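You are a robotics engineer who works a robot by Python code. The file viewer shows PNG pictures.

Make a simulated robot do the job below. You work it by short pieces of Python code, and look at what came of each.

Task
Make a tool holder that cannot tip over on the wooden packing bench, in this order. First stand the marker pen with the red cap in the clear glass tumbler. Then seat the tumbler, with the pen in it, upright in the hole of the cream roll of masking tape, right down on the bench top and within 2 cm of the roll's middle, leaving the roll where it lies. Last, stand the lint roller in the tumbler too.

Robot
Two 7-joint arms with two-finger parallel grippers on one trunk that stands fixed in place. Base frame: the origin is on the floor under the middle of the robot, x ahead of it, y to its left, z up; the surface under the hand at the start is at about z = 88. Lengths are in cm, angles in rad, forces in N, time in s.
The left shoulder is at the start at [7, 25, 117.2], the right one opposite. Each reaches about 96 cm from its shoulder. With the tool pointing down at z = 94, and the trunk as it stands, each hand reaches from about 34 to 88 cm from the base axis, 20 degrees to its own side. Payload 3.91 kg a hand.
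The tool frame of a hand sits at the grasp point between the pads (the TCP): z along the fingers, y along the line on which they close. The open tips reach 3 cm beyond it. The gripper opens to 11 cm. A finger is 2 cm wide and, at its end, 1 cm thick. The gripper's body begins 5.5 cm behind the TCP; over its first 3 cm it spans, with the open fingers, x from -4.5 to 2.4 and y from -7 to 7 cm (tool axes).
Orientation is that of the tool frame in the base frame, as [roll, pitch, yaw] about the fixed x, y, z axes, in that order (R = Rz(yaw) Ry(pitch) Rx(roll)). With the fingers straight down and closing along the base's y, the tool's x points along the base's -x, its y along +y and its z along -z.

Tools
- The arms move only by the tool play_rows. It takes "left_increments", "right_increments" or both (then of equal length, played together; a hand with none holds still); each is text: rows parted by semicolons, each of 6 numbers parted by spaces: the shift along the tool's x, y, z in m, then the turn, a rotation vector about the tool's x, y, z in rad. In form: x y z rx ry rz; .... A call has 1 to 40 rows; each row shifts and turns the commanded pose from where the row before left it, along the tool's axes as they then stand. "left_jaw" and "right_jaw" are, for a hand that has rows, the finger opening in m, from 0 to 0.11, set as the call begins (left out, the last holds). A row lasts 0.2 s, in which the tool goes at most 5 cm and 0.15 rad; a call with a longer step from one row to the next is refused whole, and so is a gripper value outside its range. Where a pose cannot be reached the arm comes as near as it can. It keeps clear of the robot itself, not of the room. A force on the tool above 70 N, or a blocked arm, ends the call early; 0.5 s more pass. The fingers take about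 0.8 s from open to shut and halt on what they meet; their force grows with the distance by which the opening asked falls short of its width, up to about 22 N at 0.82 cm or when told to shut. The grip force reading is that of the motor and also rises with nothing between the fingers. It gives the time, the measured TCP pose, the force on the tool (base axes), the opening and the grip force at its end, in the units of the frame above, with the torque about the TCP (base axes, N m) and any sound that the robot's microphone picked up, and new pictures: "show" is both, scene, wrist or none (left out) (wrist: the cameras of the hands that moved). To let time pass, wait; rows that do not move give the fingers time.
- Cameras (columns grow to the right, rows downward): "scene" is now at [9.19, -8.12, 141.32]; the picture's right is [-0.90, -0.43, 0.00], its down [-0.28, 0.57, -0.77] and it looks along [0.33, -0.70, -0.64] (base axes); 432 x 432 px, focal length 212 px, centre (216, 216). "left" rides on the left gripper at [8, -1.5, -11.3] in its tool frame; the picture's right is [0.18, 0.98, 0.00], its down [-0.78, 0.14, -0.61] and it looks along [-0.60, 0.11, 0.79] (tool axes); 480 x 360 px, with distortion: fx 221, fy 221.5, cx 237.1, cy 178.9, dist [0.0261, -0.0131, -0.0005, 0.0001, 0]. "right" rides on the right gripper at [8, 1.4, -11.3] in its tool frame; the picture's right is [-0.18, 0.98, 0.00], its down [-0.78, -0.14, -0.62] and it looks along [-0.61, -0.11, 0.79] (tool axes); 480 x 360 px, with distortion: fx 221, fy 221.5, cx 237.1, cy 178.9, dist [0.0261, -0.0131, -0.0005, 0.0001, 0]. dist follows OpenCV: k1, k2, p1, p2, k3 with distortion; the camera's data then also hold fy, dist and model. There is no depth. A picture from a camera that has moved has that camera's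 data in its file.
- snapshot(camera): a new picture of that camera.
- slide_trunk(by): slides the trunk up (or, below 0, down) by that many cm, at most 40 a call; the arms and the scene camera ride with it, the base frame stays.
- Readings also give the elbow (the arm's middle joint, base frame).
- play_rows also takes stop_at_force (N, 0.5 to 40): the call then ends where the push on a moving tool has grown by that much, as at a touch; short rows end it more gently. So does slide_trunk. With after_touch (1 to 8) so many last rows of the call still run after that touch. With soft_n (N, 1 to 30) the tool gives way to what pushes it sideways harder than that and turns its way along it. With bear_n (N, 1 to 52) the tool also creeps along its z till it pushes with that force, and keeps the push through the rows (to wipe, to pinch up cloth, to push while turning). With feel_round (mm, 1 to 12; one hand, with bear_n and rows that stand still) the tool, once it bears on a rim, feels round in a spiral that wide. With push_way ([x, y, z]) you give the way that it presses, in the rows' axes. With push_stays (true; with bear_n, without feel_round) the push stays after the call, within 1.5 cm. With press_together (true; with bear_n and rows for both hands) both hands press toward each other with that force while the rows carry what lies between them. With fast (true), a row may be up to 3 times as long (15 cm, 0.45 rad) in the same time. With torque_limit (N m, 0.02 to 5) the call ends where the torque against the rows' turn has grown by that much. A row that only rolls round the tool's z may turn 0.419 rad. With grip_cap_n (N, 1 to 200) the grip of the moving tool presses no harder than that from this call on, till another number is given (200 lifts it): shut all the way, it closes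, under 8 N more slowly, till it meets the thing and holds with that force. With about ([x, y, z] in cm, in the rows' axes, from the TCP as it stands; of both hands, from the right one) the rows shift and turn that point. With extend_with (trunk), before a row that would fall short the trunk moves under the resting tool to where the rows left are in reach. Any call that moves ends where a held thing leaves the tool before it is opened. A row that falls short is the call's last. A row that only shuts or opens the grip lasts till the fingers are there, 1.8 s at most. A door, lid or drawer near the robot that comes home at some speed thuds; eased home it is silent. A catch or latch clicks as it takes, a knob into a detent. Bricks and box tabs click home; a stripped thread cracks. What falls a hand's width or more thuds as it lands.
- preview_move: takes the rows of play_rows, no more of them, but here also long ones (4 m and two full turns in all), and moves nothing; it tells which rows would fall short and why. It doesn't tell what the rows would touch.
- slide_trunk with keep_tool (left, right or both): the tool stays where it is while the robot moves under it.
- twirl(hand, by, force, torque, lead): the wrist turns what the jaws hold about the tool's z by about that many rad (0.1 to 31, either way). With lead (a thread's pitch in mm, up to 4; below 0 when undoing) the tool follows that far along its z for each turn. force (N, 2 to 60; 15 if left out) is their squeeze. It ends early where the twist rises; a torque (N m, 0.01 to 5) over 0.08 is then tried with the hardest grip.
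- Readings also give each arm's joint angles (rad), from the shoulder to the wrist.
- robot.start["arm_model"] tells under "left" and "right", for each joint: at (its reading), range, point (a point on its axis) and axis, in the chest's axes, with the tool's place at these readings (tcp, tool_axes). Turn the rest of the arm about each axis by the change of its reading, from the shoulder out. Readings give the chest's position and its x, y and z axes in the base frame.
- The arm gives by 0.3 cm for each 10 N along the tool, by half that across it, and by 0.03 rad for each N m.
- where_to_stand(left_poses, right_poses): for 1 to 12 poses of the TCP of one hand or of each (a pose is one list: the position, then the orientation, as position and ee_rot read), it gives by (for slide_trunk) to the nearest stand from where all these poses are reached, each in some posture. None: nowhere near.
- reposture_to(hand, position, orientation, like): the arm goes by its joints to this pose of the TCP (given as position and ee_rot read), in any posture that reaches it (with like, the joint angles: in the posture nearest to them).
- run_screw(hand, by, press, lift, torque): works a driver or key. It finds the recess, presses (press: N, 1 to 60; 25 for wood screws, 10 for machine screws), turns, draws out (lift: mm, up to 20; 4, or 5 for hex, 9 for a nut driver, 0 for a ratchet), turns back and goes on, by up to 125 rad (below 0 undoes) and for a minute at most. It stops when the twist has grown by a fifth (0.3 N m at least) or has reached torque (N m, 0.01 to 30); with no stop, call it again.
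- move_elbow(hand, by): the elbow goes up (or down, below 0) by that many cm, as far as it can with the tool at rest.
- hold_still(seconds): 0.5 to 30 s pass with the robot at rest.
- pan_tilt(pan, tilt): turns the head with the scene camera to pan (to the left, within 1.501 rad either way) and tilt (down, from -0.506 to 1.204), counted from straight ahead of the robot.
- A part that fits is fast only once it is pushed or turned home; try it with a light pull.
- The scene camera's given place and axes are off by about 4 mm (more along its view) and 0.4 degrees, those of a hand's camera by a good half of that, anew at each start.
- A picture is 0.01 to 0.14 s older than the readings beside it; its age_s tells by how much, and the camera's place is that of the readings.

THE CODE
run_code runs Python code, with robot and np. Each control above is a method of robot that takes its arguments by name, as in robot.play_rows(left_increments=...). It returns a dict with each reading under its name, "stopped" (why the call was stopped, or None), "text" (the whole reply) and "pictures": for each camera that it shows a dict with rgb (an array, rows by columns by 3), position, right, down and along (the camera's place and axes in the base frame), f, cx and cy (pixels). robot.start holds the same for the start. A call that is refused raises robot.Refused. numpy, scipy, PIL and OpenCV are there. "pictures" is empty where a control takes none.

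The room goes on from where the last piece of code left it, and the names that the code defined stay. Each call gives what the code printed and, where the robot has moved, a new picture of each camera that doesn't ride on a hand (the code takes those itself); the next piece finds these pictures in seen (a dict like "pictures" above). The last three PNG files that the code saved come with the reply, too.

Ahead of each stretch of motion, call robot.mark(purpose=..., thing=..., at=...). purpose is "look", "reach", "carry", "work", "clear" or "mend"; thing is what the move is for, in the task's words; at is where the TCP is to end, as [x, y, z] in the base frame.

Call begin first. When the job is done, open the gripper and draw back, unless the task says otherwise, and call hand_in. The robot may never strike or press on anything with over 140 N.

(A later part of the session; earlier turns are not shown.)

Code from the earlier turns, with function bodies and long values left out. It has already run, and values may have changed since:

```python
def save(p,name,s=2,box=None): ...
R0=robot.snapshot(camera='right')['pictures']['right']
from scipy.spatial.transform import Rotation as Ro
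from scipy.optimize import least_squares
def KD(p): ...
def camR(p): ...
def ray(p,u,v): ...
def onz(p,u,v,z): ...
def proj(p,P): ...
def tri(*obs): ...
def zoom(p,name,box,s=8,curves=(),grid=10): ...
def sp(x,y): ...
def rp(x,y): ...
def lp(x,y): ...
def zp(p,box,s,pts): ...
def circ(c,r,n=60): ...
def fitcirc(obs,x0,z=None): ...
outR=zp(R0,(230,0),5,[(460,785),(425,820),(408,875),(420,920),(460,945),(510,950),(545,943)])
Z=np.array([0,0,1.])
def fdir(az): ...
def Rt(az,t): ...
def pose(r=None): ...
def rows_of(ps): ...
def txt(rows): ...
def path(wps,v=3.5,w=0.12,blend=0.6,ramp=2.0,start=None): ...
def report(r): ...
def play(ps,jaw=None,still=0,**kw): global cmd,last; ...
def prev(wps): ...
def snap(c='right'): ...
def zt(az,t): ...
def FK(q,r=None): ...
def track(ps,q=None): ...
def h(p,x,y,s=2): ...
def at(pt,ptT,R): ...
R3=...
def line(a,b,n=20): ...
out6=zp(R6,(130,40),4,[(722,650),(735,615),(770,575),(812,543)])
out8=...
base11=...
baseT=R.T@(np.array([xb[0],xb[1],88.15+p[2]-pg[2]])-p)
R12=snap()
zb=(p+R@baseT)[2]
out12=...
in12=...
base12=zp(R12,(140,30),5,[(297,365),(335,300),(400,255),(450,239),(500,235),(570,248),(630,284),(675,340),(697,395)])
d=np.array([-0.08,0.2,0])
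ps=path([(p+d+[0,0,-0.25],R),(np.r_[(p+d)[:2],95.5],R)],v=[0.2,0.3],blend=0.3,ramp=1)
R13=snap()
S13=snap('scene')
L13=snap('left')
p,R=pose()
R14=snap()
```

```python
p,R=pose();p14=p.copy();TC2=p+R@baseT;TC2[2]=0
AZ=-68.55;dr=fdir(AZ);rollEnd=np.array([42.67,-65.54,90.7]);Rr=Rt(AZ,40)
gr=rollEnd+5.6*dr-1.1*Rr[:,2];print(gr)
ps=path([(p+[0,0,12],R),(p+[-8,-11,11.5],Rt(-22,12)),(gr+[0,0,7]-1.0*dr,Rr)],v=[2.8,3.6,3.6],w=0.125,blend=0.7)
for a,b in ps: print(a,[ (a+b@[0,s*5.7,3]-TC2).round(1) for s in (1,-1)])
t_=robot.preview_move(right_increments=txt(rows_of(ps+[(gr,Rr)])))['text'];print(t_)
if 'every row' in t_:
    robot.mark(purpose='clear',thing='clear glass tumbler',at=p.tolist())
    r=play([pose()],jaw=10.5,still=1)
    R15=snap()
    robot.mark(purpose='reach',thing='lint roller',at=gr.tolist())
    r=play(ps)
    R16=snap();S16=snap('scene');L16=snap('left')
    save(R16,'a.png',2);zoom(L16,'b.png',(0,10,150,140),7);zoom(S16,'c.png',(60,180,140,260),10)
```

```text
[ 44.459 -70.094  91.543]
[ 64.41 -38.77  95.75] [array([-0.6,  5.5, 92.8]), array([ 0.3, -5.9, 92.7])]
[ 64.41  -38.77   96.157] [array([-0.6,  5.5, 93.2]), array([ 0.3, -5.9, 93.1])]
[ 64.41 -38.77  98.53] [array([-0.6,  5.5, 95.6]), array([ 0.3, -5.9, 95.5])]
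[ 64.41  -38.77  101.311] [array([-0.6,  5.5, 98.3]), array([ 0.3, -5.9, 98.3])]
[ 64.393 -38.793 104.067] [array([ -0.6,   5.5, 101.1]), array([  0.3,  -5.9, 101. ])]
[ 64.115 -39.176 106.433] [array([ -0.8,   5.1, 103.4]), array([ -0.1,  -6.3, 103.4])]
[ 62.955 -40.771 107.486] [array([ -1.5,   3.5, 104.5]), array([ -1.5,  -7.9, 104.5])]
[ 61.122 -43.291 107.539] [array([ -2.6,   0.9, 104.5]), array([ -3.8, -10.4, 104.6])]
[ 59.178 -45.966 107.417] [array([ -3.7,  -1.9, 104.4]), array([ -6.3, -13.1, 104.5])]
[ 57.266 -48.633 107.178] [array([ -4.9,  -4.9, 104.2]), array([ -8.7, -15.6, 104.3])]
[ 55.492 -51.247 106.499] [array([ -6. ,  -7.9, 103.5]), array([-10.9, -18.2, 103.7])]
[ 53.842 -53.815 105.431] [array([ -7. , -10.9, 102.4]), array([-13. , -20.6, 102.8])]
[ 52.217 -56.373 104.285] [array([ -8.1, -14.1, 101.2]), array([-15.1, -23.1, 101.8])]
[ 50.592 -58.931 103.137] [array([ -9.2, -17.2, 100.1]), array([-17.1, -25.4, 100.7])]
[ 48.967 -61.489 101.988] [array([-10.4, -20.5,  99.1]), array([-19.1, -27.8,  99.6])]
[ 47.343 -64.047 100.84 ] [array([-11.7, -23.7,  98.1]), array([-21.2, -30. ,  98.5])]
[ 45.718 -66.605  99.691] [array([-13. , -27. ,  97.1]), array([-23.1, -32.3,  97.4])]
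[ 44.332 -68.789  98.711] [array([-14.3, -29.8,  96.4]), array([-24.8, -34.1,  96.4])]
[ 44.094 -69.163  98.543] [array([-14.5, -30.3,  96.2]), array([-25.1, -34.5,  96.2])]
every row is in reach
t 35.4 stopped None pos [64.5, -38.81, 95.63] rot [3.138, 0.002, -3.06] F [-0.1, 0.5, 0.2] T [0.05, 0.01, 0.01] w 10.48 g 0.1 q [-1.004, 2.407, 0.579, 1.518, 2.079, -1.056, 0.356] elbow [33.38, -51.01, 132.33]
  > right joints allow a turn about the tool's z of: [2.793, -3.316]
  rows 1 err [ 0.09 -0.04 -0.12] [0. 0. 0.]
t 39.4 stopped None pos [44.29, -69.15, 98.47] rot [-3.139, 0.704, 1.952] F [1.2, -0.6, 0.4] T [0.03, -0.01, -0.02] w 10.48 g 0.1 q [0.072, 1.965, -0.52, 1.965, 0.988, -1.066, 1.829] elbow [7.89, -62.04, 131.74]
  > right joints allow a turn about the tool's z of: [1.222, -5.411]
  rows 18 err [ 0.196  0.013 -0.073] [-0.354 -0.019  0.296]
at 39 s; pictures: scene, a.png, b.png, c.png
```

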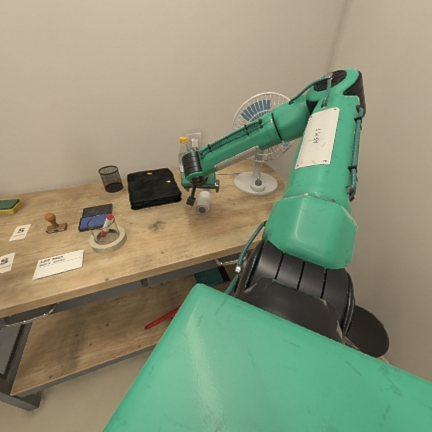

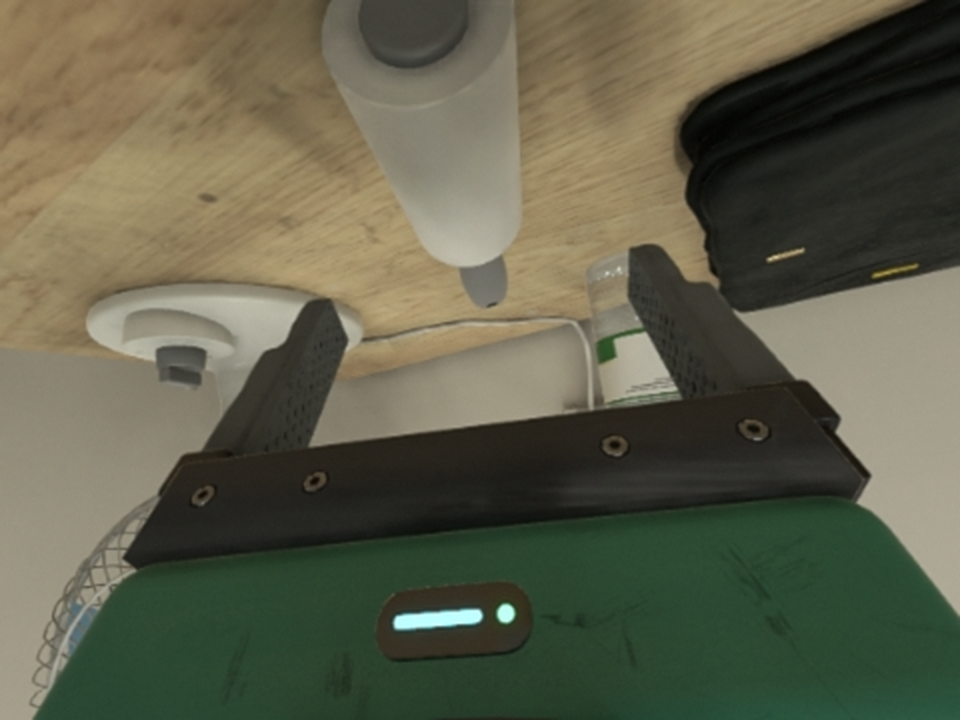

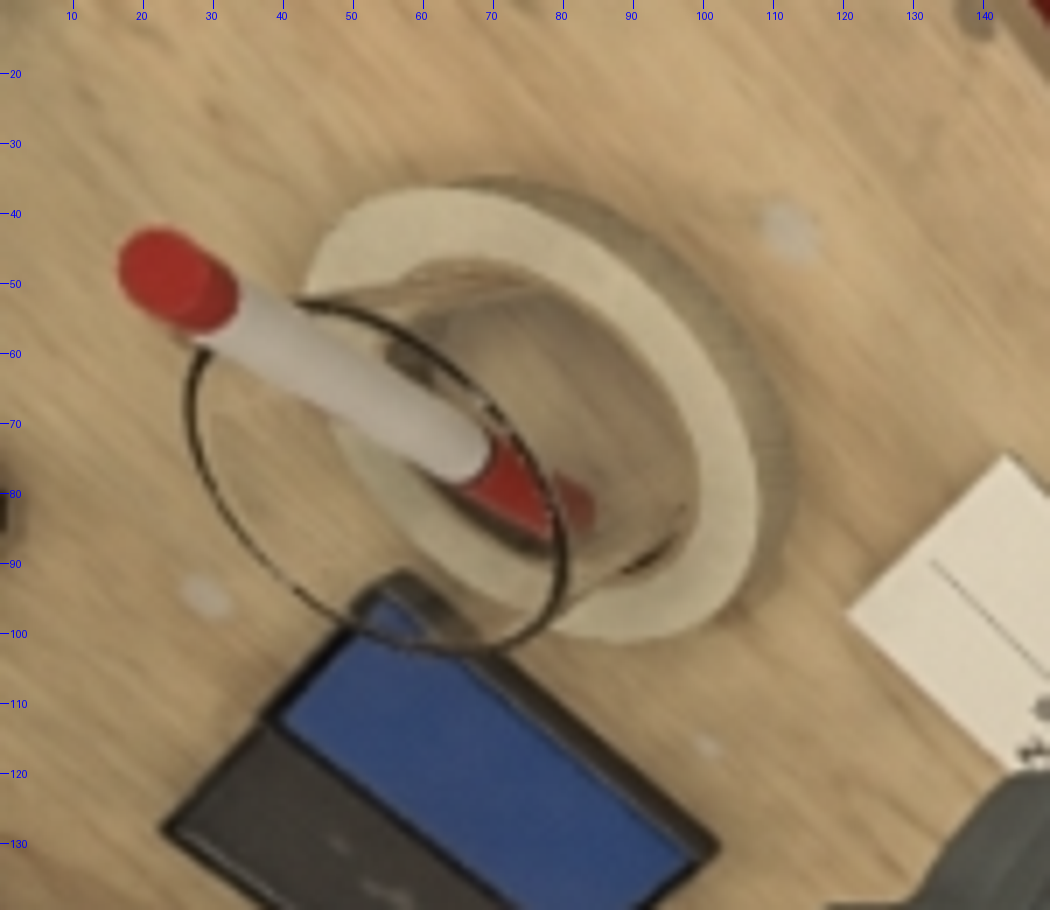

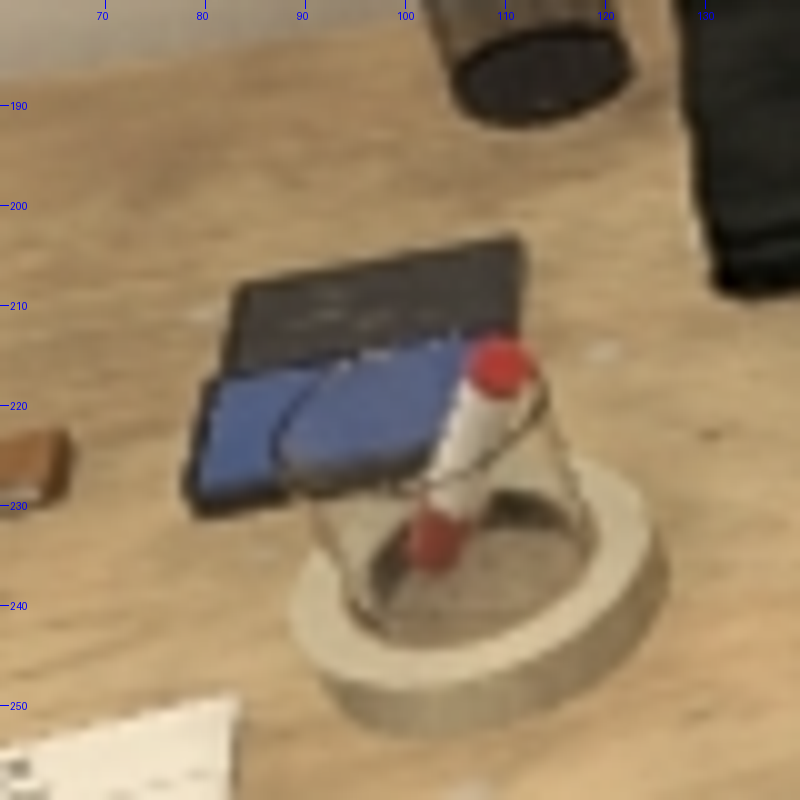

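```python
hole0=(R0,85+168/8-.5,55+755/8-.5)
print('hole',tri(hole0,h(R3,83,593),h(R16,491,303)))
print('end',tri((R0,85+833/8-.5,55+288/8-.5),h(R3,291,421),h(R16,413,13)))
print('spot',tri(rp(201,94),h(R16,208,198)))
def axdist(o,A,d):
    c,v=ray(*o);n=np.cross(v,d);n/=np.linalg.norm(n)
    M=np.c_[d,-v];st=np.linalg.lstsq(M,c-A,rcond=None)[0]
    return round(float(st[0]),2),round(float((c-A)@n),2)
print('R0 roll',[axdist(o,rollEnd,dr) for o in zp(R0,(85,55),8,[(748,185),(415,425),(895,408),(570,615)])])
print('R16 roll',[axdist(h(R16,*a),rollEnd,dr) for a in [(329,68),(420,240),(515,10),(521,220)]])
print('R0 handle',[axdist(o,rollEnd,dr) for o in zp(R0,(85,55),8,[(412,517),(340,567),(260,612),(190,660),(135,700),(121,725),(135,760),(165,778),(200,781),(240,765),(325,708),(400,648),(472,597)])])
print('R16 handle',[axdist(h(R16,*a),rollEnd,dr) for a in [(459,270),(464,287),(474,303),(504,258),(507,280),(505,298)]])
# pen + rim
bL=(0,10);bS=(60,180)
rimL=zp(L16,bL,7,[(300,302),(360,308),(430,348),(500,415),(545,490),(562,560),(545,625),(480,652),(410,645),(330,612),(250,545),(205,475),(189,405),(205,352)])
print('rim L',fitcirc(rimL,[64,-39,4,97],97.1),fitcirc(rimL,[64,-39,4,97],97.4),TC2)
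zoom(R15,'a.png',(140,30,340,230),5)
print('pen top',tri(*zp(L16,bL,7,[(164,273)]),*zp(S16,bS,10,[(501,364)]),*zp(R14,(140,30),5,[(354,515)])))
print('pen band',tri(*zp(L16,bL,7,[(468,457)]),*zp(S16,bS,10,[(446,500)])))
print('pen bot',tri(*zp(L16,bL,7,[(570,513)]),*zp(S16,bS,10,[(432,553)])))
```

```text
hole (array([ 50.359, -85.267,  91.355]), [0.07, 0.03, 0.1])
end (array([ 42.661, -65.567,  90.489]), [0.05, 0.04, 0.05])
spot (array([ 34.106, -78.222,  88.156]), [0.06, 0.06])
R0 roll [(0.23, 2.52), (10.03, 2.6), (0.28, -2.68), (9.99, -2.55)]
R16 roll [(-0.06, 2.57), (9.62, 2.67), (0.1, -2.61), (10.87, -2.43)]
R0 handle [(11.71, 1.11), (14.12, 1.13), (16.68, 1.33), (19.17, 1.36), (21.25, 1.35), (22.12, 1.07), (22.6, 0.23), (22.31, -0.5), (21.55, -1.02), (20.26, -1.23), (17.15, -1.24), (14.33, -1.06), (11.85, -1.02)]
R16 handle [(15.07, 1.52), (17.72, 1.65), (21.34, 1.46), (15.41, -1.28), (18.97, -1.24), (22.56, -0.87)]
rim L (array([ 64.29 , -39.116,   3.952]), np.float64(0.062330188597963694)) (array([ 64.175, -38.902,   3.922]), np.float64(0.06185906094416168)) [ 64.574 -38.581   0.   ]
pen top (array([ 59.273, -38.988, 101.006]), [0.27, 0.33, 0.1])
pen band (array([ 64.189, -38.453,  93.953]), [0.4, 0.4])
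pen bot (array([ 66.477, -38.446,  90.458]), [0.33, 0.33])
at 39 s; pictures: a.png
```

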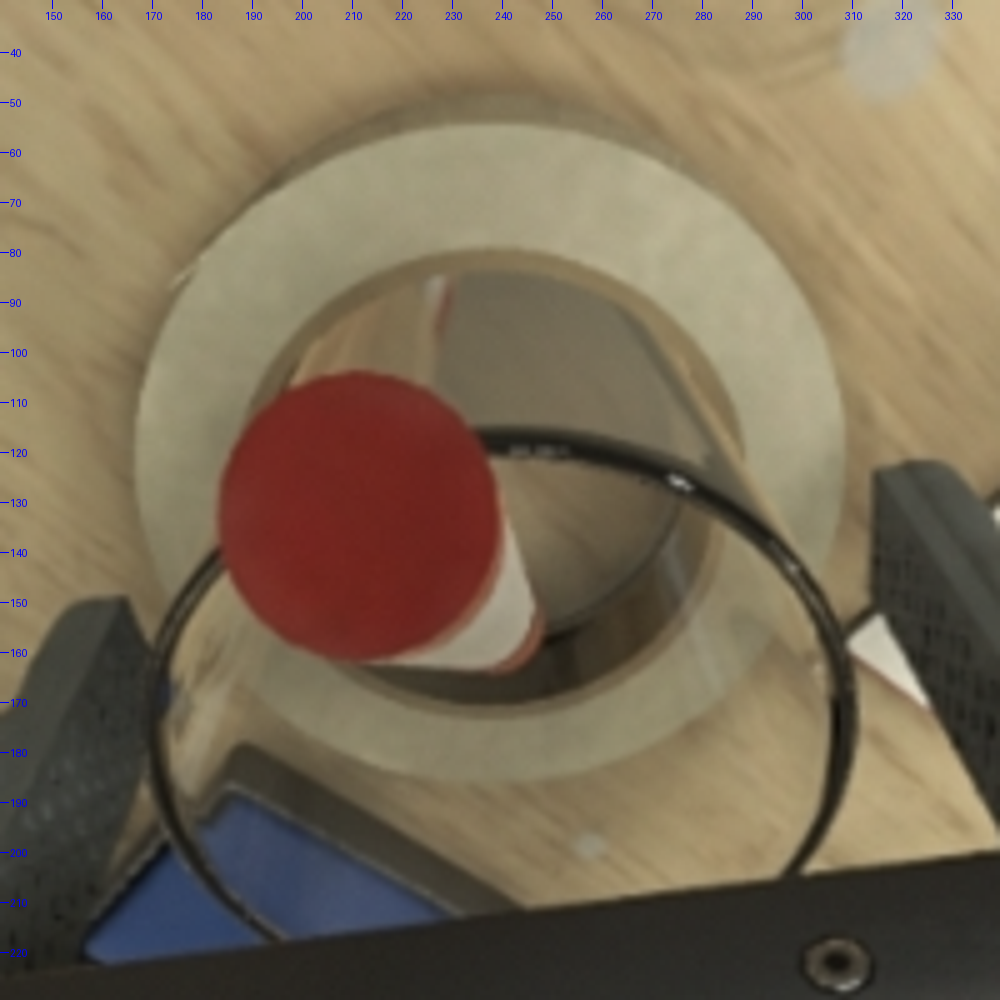

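```python
robot.mark(purpose='reach',thing='lint roller',at=gr.tolist())
r=play(path([(gr,Rr)],v=2.0),jaw=8.0)
if not r['stopped'] and abs(r['right_wrist_force'][2])<4:
    r=play([pose()],jaw=0,still=1)
R17=snap();S17=snap('scene');save(R17,'a.png',2);zoom(S17,'b.png',(160,150,250,240),10)
p,R=pose()
hEnd=rollEnd+21.2*dr+[0,0,-0.25]   # centre of the handle's rounded end
hT=R.T@(hEnd-p);eT=R.T@(rollEnd-p);print(hT,eT)
```

```text
t 41.0 stopped None pos [44.36, -69.96, 91.47] rot [3.14, 0.698, 1.94] F [0.9, 0.1, 0.7] T [0.02, 0.02, -0.02] w 7.99 g 0.1 q [0.003, 1.82, -0.525, 1.909, 0.838, -1.07, 1.881] elbow [8.98, -64.1, 125.99]
  > right joints allow a turn about the tool's z of: [1.222, -5.76]
  rows 6 err [-0.099  0.134 -0.073] [ 0.032 -0.062 -0.238]
t 42.3 stopped None pos [44.34, -70.08, 91.54] rot [-3.138, 0.692, 1.944] F [-0.2, 0.2, 0.0] T [0.02, 0.04, -0.02] w 5.08 g 22.1 q [0.003, 1.819, -0.522, 1.904, 0.848, -1.07, 1.869] elbow [8.62, -64.24, 126.19]
  > right joints allow a turn about the tool's z of: [1.222, -5.76]
  rows 1 err [-0.02 -0.12  0.07] [0.238 0.337 0.039]
[-11.904   0.166  11.28 ] [ 4.26   0.091 -2.44 ]
at 42 s; pictures: scene, a.png, b.png
```

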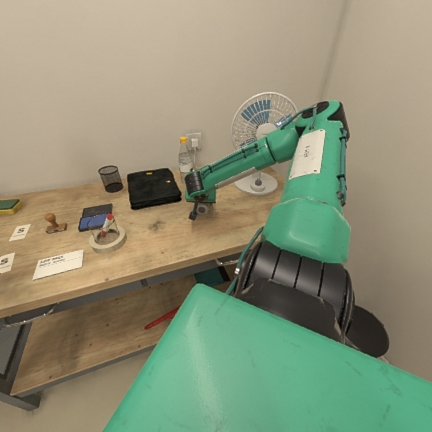

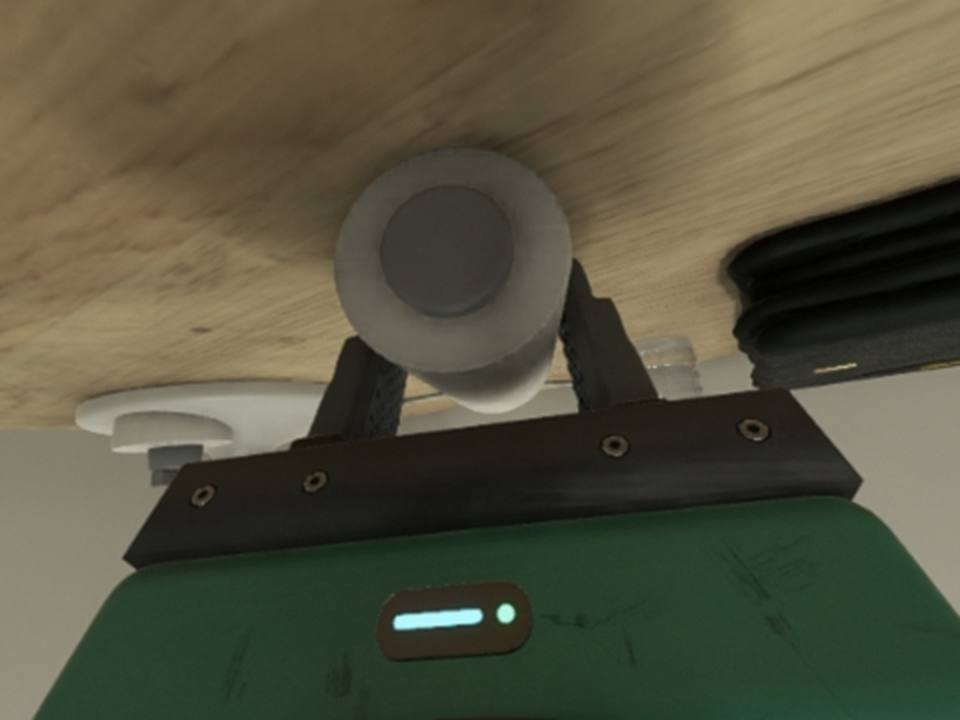

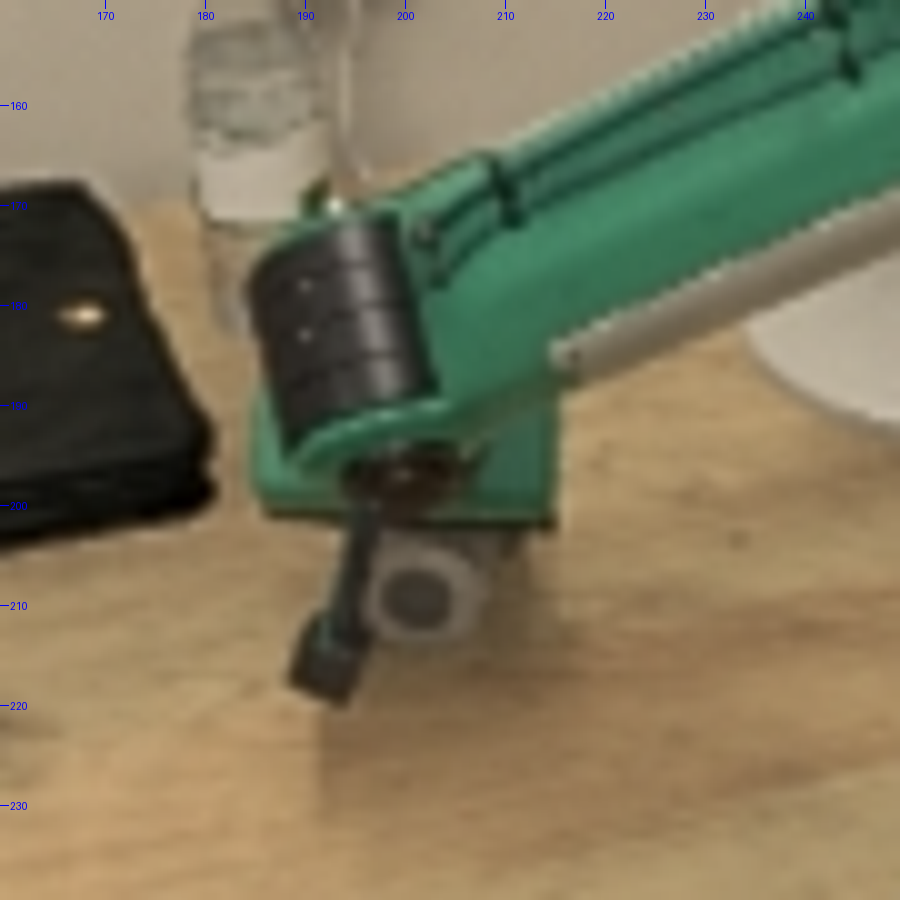

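```python
p,R=pose()
hT=np.array([-11.9,0,11.28]);eT=np.array([4.26,0,-2.44]);axT=(eT-hT)/np.linalg.norm(eT-hT)
TC2=np.array([64.52,-38.65,0]);e1=fdir(5);e2=fdir(95)
def align(a,b):
    c=np.cross(a,b);s=np.linalg.norm(c)
    return np.eye(3) if s<1e-9 else Ro.from_rotvec(c/s*np.arctan2(s,a@b)).as_matrix()
def G(x,y,z): return TC2+x*e1+y*e2+z*Z
def rpose(P,v,A3):
    v=np.array(v,float);v/=np.linalg.norm(v);R=Rt(A3,-50);R=align(R@axT,v)@R
    return at(P,hT,R)
for A3 in (-140,-150):
    v0=0.15*e1+0.03*e2+Z
    w0=rpose(G(0.6,1.9,100.3),v0,A3);w1=rpose(G(-0.7,1.75,90.6),v0,A3);w2=rpose(G(-1.7,0.9,90.1),G(2.1,1.1,97.1)-G(-1.7,0.9,90.1),A3)
    ps=path([(p+[0,0.5,5],R),at([57,-52,102],hT,Rt(A3+22,-18)),w0],v=[2,3.5,3],w=0.125)
    print(A3,robot.preview_move(right_increments=txt(rows_of(ps+[w1,w2])))['text'])
    print(track(ps+[w1,w2])[-4:])
for a,b in ps: print(a,a+b@hT)
```

```text
-140 every row is in reach
[[ -0.639   2.186   0.589   1.612   2.428  -0.78    2.642   0.001  22.589
  -57.024 135.598]
 [ -0.641   2.188   0.589   1.617   2.429  -0.76    2.655   0.     22.653
  -56.983 135.616]
 [ -0.749   2.132   0.533   1.712   2.364  -0.581   2.62    0.001  23.296
  -58.317 132.381]
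 [ -0.963   2.341   0.631   1.343   2.574  -0.967   2.595   0.005  31.425
  -52.884 132.403]]
-150 every row is in reach
[[ -0.574   2.215   0.523   1.689   2.252  -0.682   2.941   0.001  21.869
  -56.386 137.237]
 [ -0.572   2.22    0.518   1.696   2.247  -0.659   2.962   0.     21.927
  -56.268 137.378]
 [ -0.665   2.191   0.422   1.791   2.146  -0.453   2.986   0.002  23.137
  -57.081 135.011]
 [ -0.906   2.353   0.591   1.429   2.421  -0.867   2.853   0.005  30.791
  -52.584 133.898]]
[ 44.34 -70.08  91.54] [ 50.267 -85.329  90.448]
[ 44.34  -70.052  91.821] [ 50.267 -85.301  90.729]
[ 44.341 -69.886  93.458] [ 50.267 -85.136  92.365]
[ 44.421 -69.596  95.365] [ 50.282 -84.865  94.203]
[ 45.076 -68.599  97.186] [ 50.403 -84.009  95.46 ]
[ 46.424 -66.749  98.903] [ 50.651 -82.322  95.995]
[ 47.913 -64.725 100.6  ] [ 50.935 -80.274  96.363]
[ 49.406 -62.697 102.297] [ 51.248 -78.007  96.723]
[ 50.899 -60.669 103.993] [ 51.606 -75.529  97.098]
[ 52.391 -58.641 105.689] [ 52.027 -72.846  97.507]
[ 53.884 -56.613 107.385] [ 52.525 -69.967  97.97 ]
[ 55.377 -54.585 109.082] [ 53.114 -66.906  98.503]
[ 56.87  -52.557 110.778] [ 53.809 -63.677  99.124]
[ 58.362 -50.528 112.474] [ 54.621 -60.298  99.849]
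[ 59.853 -48.5   114.164] [ 55.559 -56.789 100.684]
[ 61.29  -46.475 115.666] [ 56.653 -53.214 101.456]
[ 62.492 -44.463 116.365] [ 57.982 -49.759 101.517]
[ 63.524 -42.46  116.48 ] [ 59.523 -46.435 101.084]
[ 64.537 -40.459 116.526] [ 61.208 -43.147 100.697]
[ 65.549 -38.457 116.571] [ 63.022 -39.898 100.434]
[ 66.413 -36.749 116.609] [ 64.663 -37.168 100.311]
[ 66.561 -36.455 116.616] [ 64.952 -36.705 100.3  ]
at 42 s; pictures: scene
```

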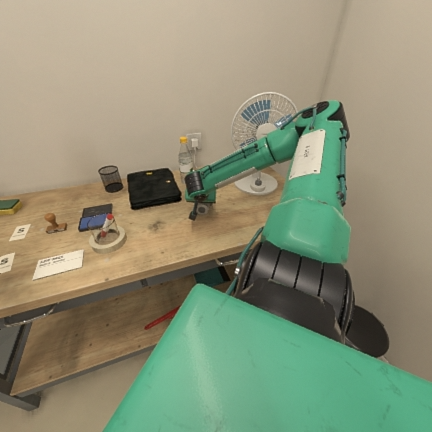

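```python
A3=-135
w0=rpose(G(0.6,1.9,99.8),v0,A3);w1=rpose(G(-0.7,1.75,90.6),v0,A3);w2=rpose(G(-1.7,0.9,90.1),G(2.1,1.1,97.1)-G(-1.7,0.9,90.1),A3)
p,R=pose()
ps=path([(p+[0,0.5,5],R),at([61.5,-51,102.5],hT,Rt(A3+15,-24)),w0],v=[1.8,3.3,2.6],w=0.12,ramp=3)
print(np.array([a+b@hT for a,b in ps]))
t_=robot.preview_move(right_increments=txt(rows_of(ps+[w1,w2])))['text'];print(t_)
def look(tag=''):
    global Rn,Sn,Ln
    Rn=snap();Sn=snap('scene');Ln=snap('left');p,R=pose()
    cur=[circ(TC2+[0,0,97.1],3.93),line(p+R@hT,p+R@eT,22)]
    save(Rn,'a.png',2);zoom(Ln,'b.png',(0,10,150,150),7,cur);zoom(Sn,'c.png',(40,130,150,260),7,cur)
    P=p+R@hT-TC2;print('handle end',P@e1,P@e2,P[2],'axis',(R@axT)@e1,(R@axT)@e2)
if 'every row' in t_:
    robot.mark(purpose='carry',thing='lint roller',at=w2[0].tolist())
    r=play(ps);look()
```

```text
[[ 50.267 -85.329  90.448]
 [ 50.267 -85.317  90.562]
 [ 50.267 -85.233  91.41 ]
 [ 50.269 -85.071  92.99 ]
 [ 50.327 -84.769  94.569]
 [ 50.681 -83.766  95.542]
 [ 51.304 -81.997  95.951]
 [ 51.98  -79.931  96.266]
 [ 52.682 -77.669  96.592]
 [ 53.42  -75.218  96.948]
 [ 54.206 -72.586  97.353]
 [ 55.051 -69.779  97.822]
 [ 55.966 -66.81   98.373]
 [ 56.96  -63.691  99.019]
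 [ 58.042 -60.437  99.776]
 [ 59.218 -57.066 100.654]
 [ 60.468 -53.587 101.586]
 [ 61.589 -49.96  101.949]
 [ 62.472 -46.192 101.383]
 [ 63.382 -42.388 100.661]
 [ 64.33  -38.846 100.091]
 [ 64.877 -36.957  99.832]
 [ 64.952 -36.705  99.8  ]]
every row is in reach
t 47.0 stopped None pos [66.52, -36.65, 116.12] rot [-3.057, -0.733, 0.725] F [0.7, 0.2, -0.7] T [0.01, -0.03, -0.01] w 5.08 g 22.4 q [-0.674, 2.159, 0.641, 1.604, 2.457, -0.815, 2.552] elbow [22.83, -57.64, 134.45]
  > right joints allow a turn about the tool's z of: [0.698, -5.76]
  rows 22 err [-0.183 -0.008  0.017] [-0.349 -0.449  0.048]
handle end 0.5361103259899371 1.7959893898015002 99.80469777978529 axis 0.14104401387364207 0.036455748971669685
at 47 s; pictures: scene, a.png, b.png, c.png
```

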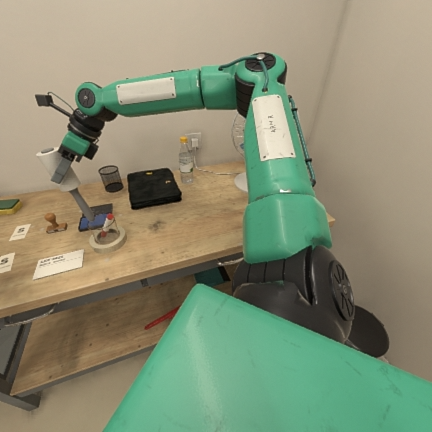

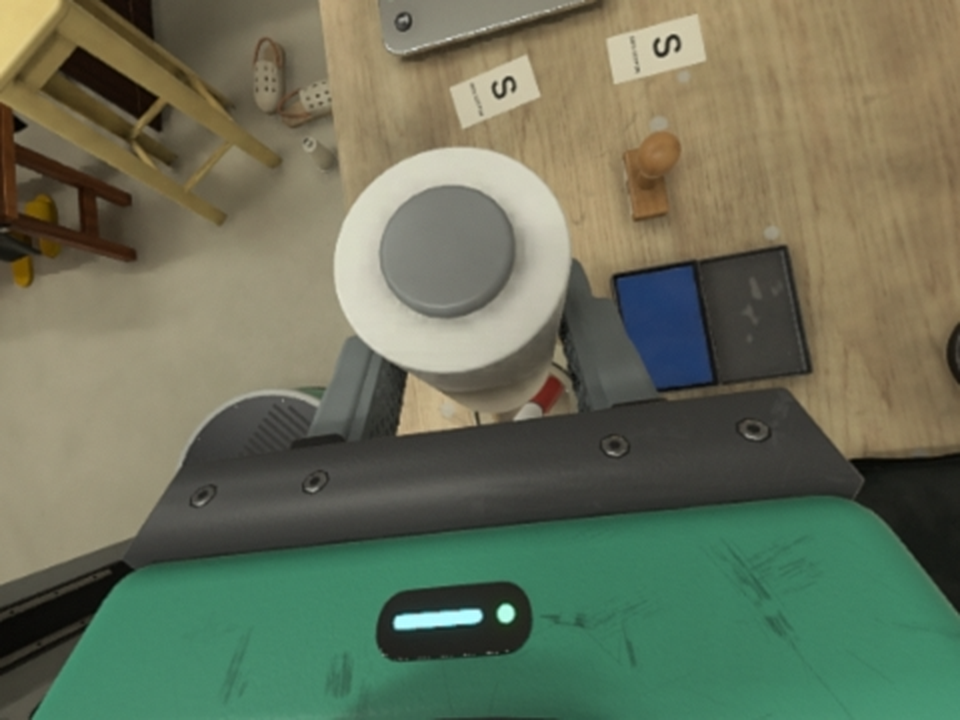

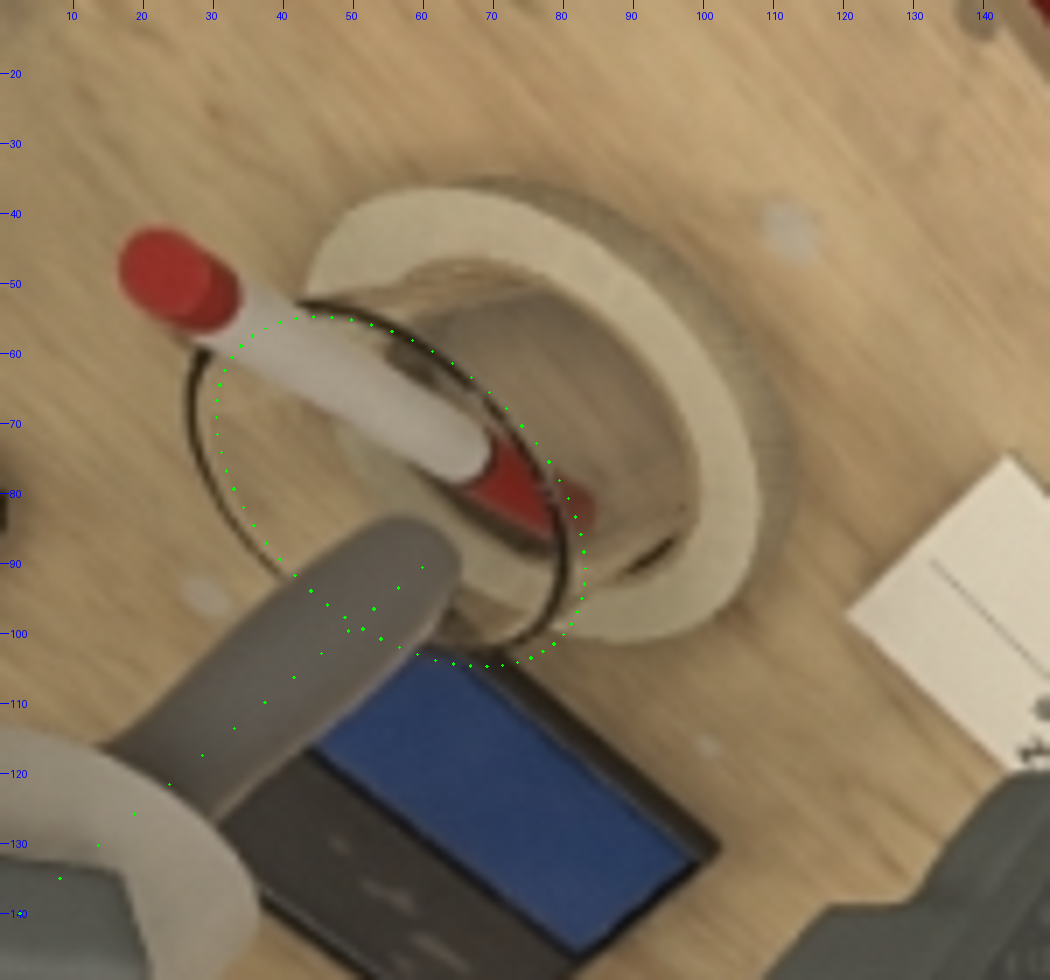

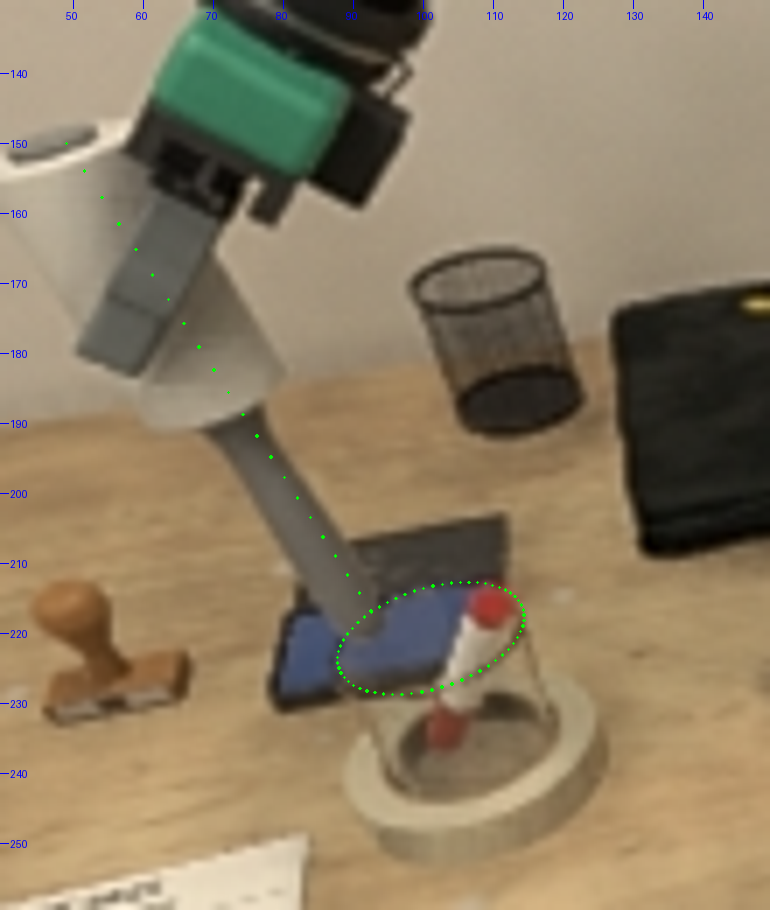

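```python
zoom(Sn,'c.png',(70,195,130,250),16)
zoom(Rn,'a.png',(220,160,310,225),10,[circ(TC2+[0,0,97.1],3.93),line(G(2.5,0,89.4),G(-5.3,0,101))])
rimL=zp(Ln,bL,7,[(300,304),(360,310),(430,350),(500,417),(545,492),(563,562),(545,627),(485,654),(250,547),(205,477),(190,407),(205,354)])
cL=fitcirc(rimL,[64,-39,4,97],97.1)[0];print(cL)
hl=zp(Ln,bL,7,[(401,573)])[0]
for z in (99.5,99.8,100.1): print(z,onz(*hl,z)[:2]-cL[:2])
print(pose()[0]+pose()[1]@hT-TC2)
```

```text
[ 64.358 -39.151   3.966]
99.5 [0.885 1.607]
99.8 [0.755 1.821]
100.1 [0.625 2.035]
[ 0.378  1.836 99.805]
at 47 s; pictures: c.png, a.png
```

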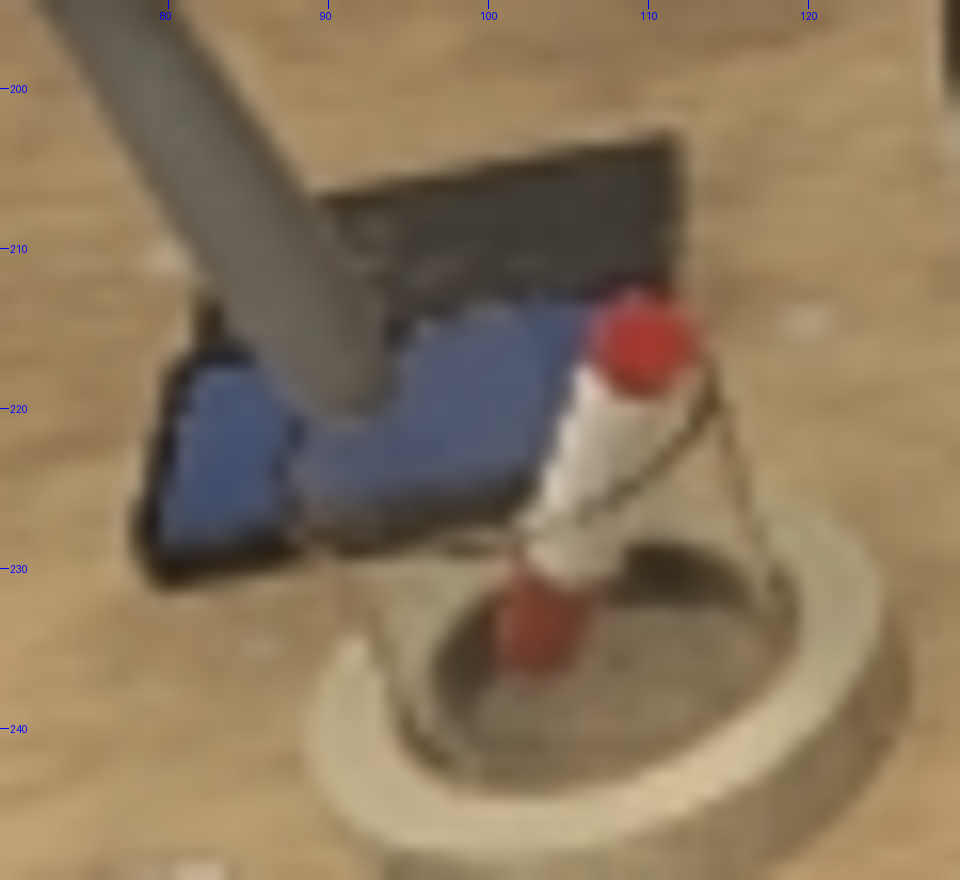

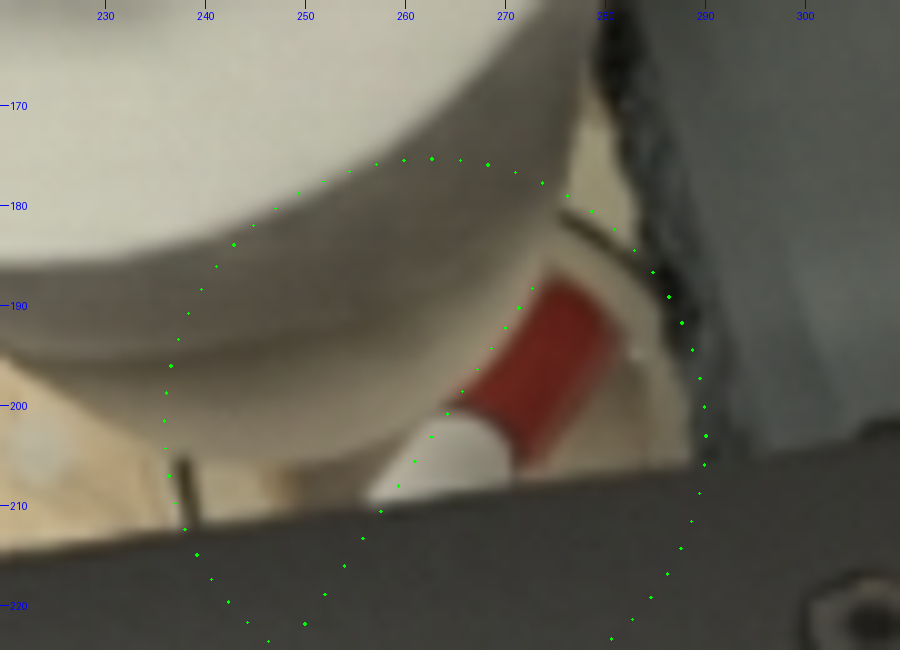

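```python
rimS2=zp(Sn,(70,195),16,[(288,470),(298,428),(305,520),(380,548),(470,546),(560,525),(640,480),(695,430),(714,385),(700,350),(560,300),(490,304),(425,325)])
cS=fitcirc(rimS2,[64,-39,4,97],97.1);print(cS);cS=cS[0]
hs=zp(Sn,(70,195),16,[(333,366)])[0]
for z in (99.5,99.8,100.1): print(z,onz(*hs,z)[:2]-cS[:2],onz(*hl,z)[:2]-cL[:2])
rr=zp(Rn,(220,160),10,[(183,462),(193,525),(562,213),(600,238),(635,268)])
def fitc(obs,z,r): return least_squares(lambda c:[np.linalg.norm(onz(*o,z)[:2]-c)-r for o in obs],TC2[:2]).x
cR=fitc(rr,97.1,3.93);print('rim by hand cam',cR)
print('pen cap end',onz(*zp(Rn,(220,160),10,[(582,308)])[0],89.5)[:2]-cR,'band',onz(*zp(Rn,(220,160),10,[(470,452)])[0],93.5)[:2]-cR)
```

```text
(array([ 64.529, -38.498,   3.931]), np.float64(0.08157961084931488))
99.5 [1.156 1.965] [0.885 1.607]
99.8 [0.752 2.169] [0.755 1.821]
100.1 [0.348 2.373] [0.625 2.035]
rim by hand cam [ 64.302 -39.173]
pen cap end [ 2.957 -0.166] band [ 0.019 -0.138]
at 47 s; pictures: none, as the robot has not moved
```

```python
TC2=np.array([64.3,-38.95,0]);e1=fdir(2);e2=fdir(92)
wa=rpose(G(0.45,1.85,97.6),v0,A3);w1=rpose(G(-0.6,1.65,90.6),0.2*e1+0.02*e2+Z,A3)
r=play(path([wa,w1],v=0.5,ramp=1),stop_at_force=4.0);look()
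```

```text
t 51.3 stopped None pos [66.47, -37.49, 106.81] rot [-2.978, -0.698, 0.667] F [0.3, 0.4, -1.1] T [-0.01, 0.01, 0.02] w 5.08 g 21.9 q [-0.82, 2.129, 0.621, 1.62, 2.473, -0.724, 2.485] elbow [24.31, -58.41, 131.25]
  > right joints allow a turn about the tool's z of: [0.698, -5.585]
  rows 20 err [0.25  0.032 0.018] [ 0.072  0.367 -0.176]
handle end -0.4505137436824532 1.70501039735938 90.63547440642367 axis 0.20236110652249195 0.017544580967324468
at 51 s; pictures: scene, a.png, b.png, c.png
```

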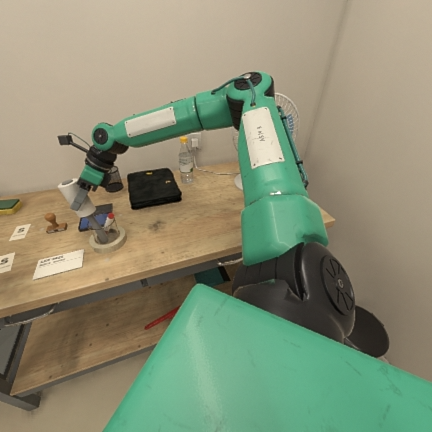

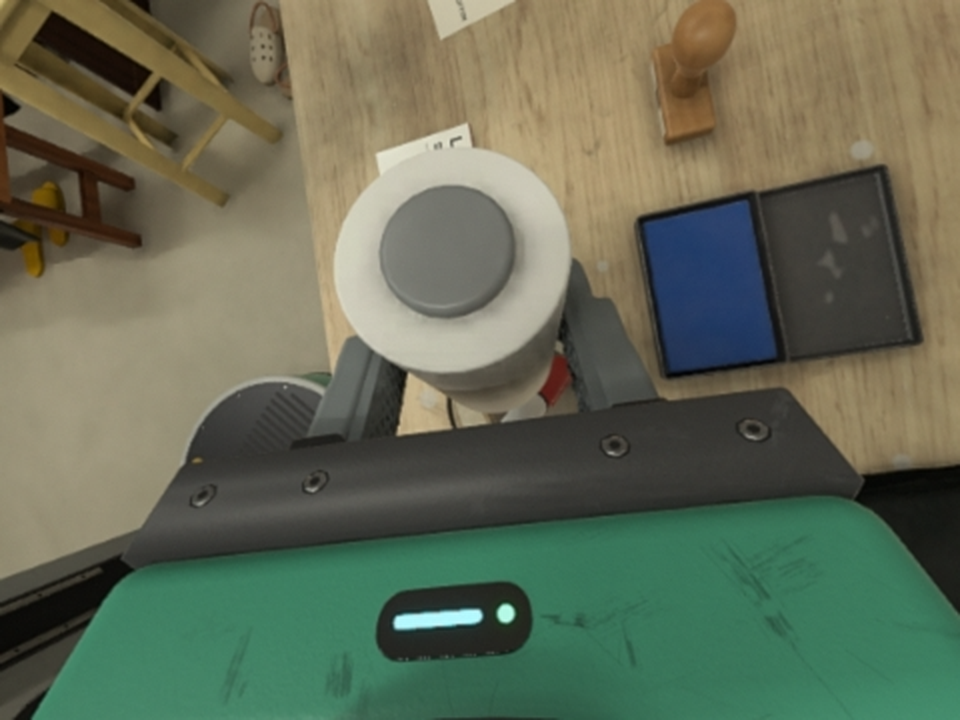

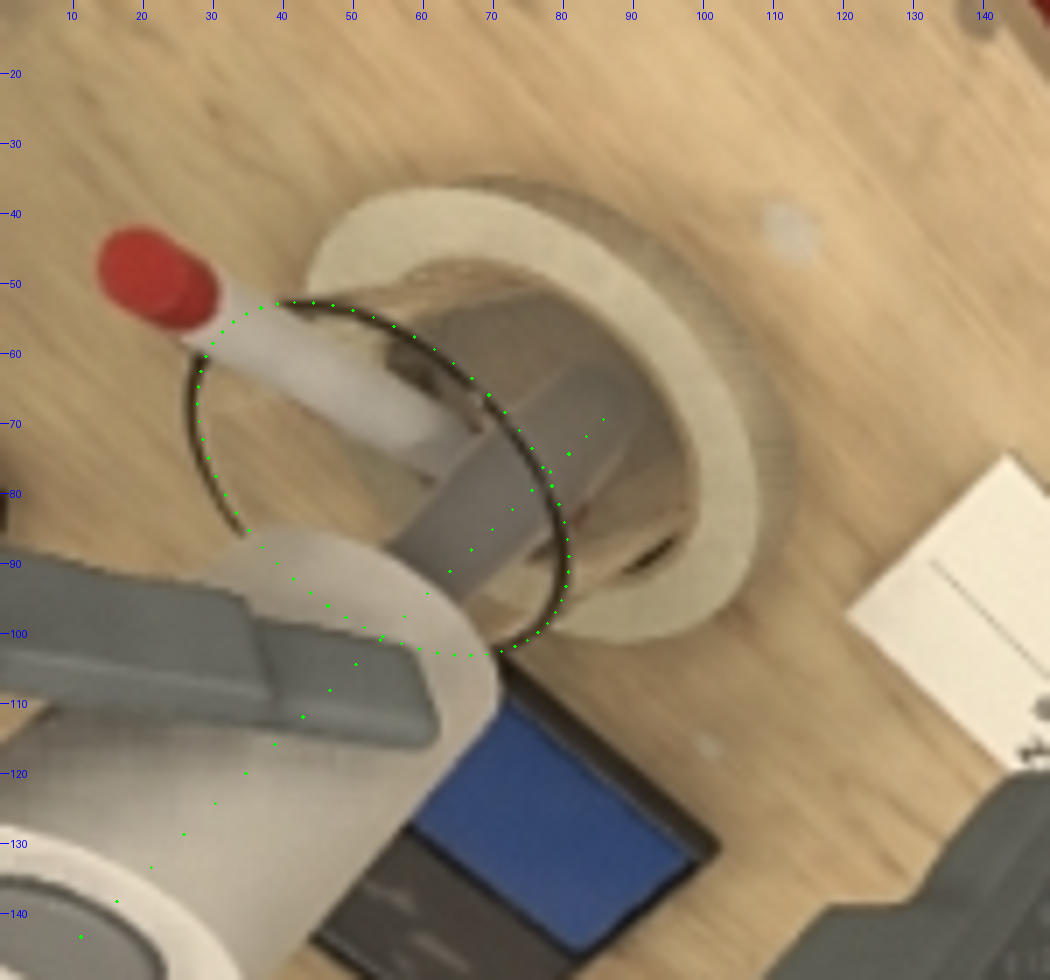

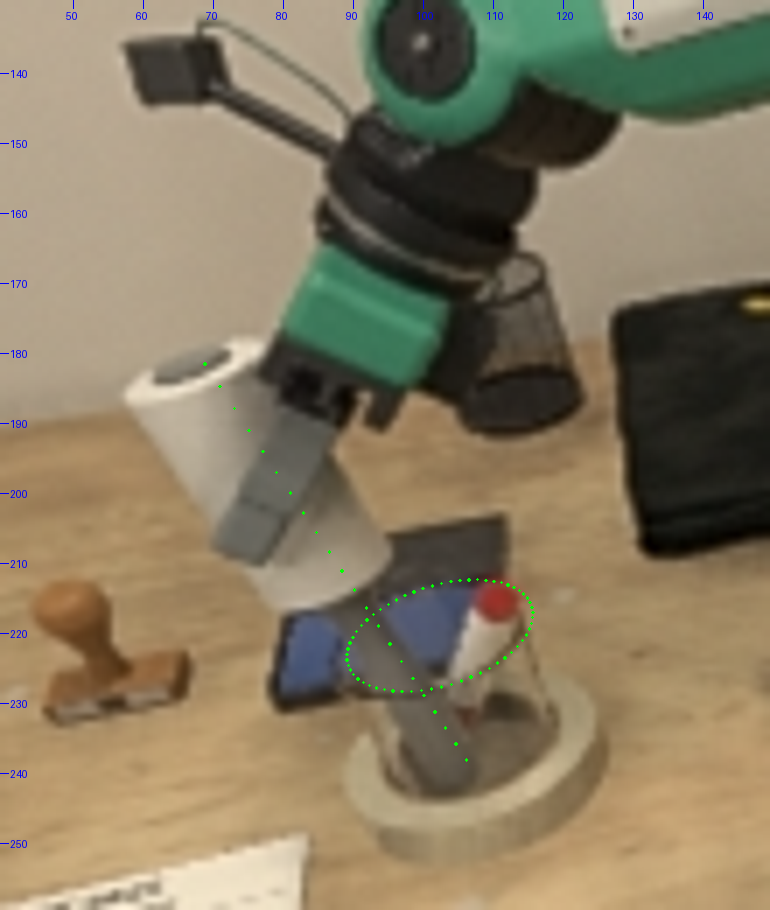

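```python
vf=G(2.05,1.1,97.1)-G(-1.7,0.95,89.9)
w2=rpose(G(-1.7,0.95,90.25),vf,A3);w3=rpose(G(-1.7,0.95,89.3),vf,A3)
r=play(path([w2,w3],v=[0.5,0.2],blend=0.5,ramp=1),stop_at_force=3.0);look()
```

```text
t 54.1 stopped stopped in row 12 (right hand): the force on the tool changed by as much as was asked; the commanded pose now lies on the row's line, as far along as the tool got pos [69.51, -38.06, 104.86] rot [-2.796, -0.468, 0.563] F [0.0, 0.1, -1.4] T [0.04, 0.03, -0.02] w 5.08 g 22.1 q [-0.976, 2.292, 0.665, 1.339, 2.628, -1.012, 2.484] elbow [30.45, -54.06, 131.37]
  > right joints allow a turn about the tool's z of: [0.524, -5.585]
  > stopped in row 12 (right hand): the force on the tool changed by as much as was asked; the commanded pose now lies on the row's line, as far along as the tool got
  rows 13 err [-0.047  0.063  0.728] [ 0.101 -0.065 -0.24 ]
handle end -1.7257715073024777 1.0691276702263763 90.02001401573052 axis 0.4608596038217542 0.015022648833145484
at 54 s; pictures: scene, a.png, b.png, c.png
```

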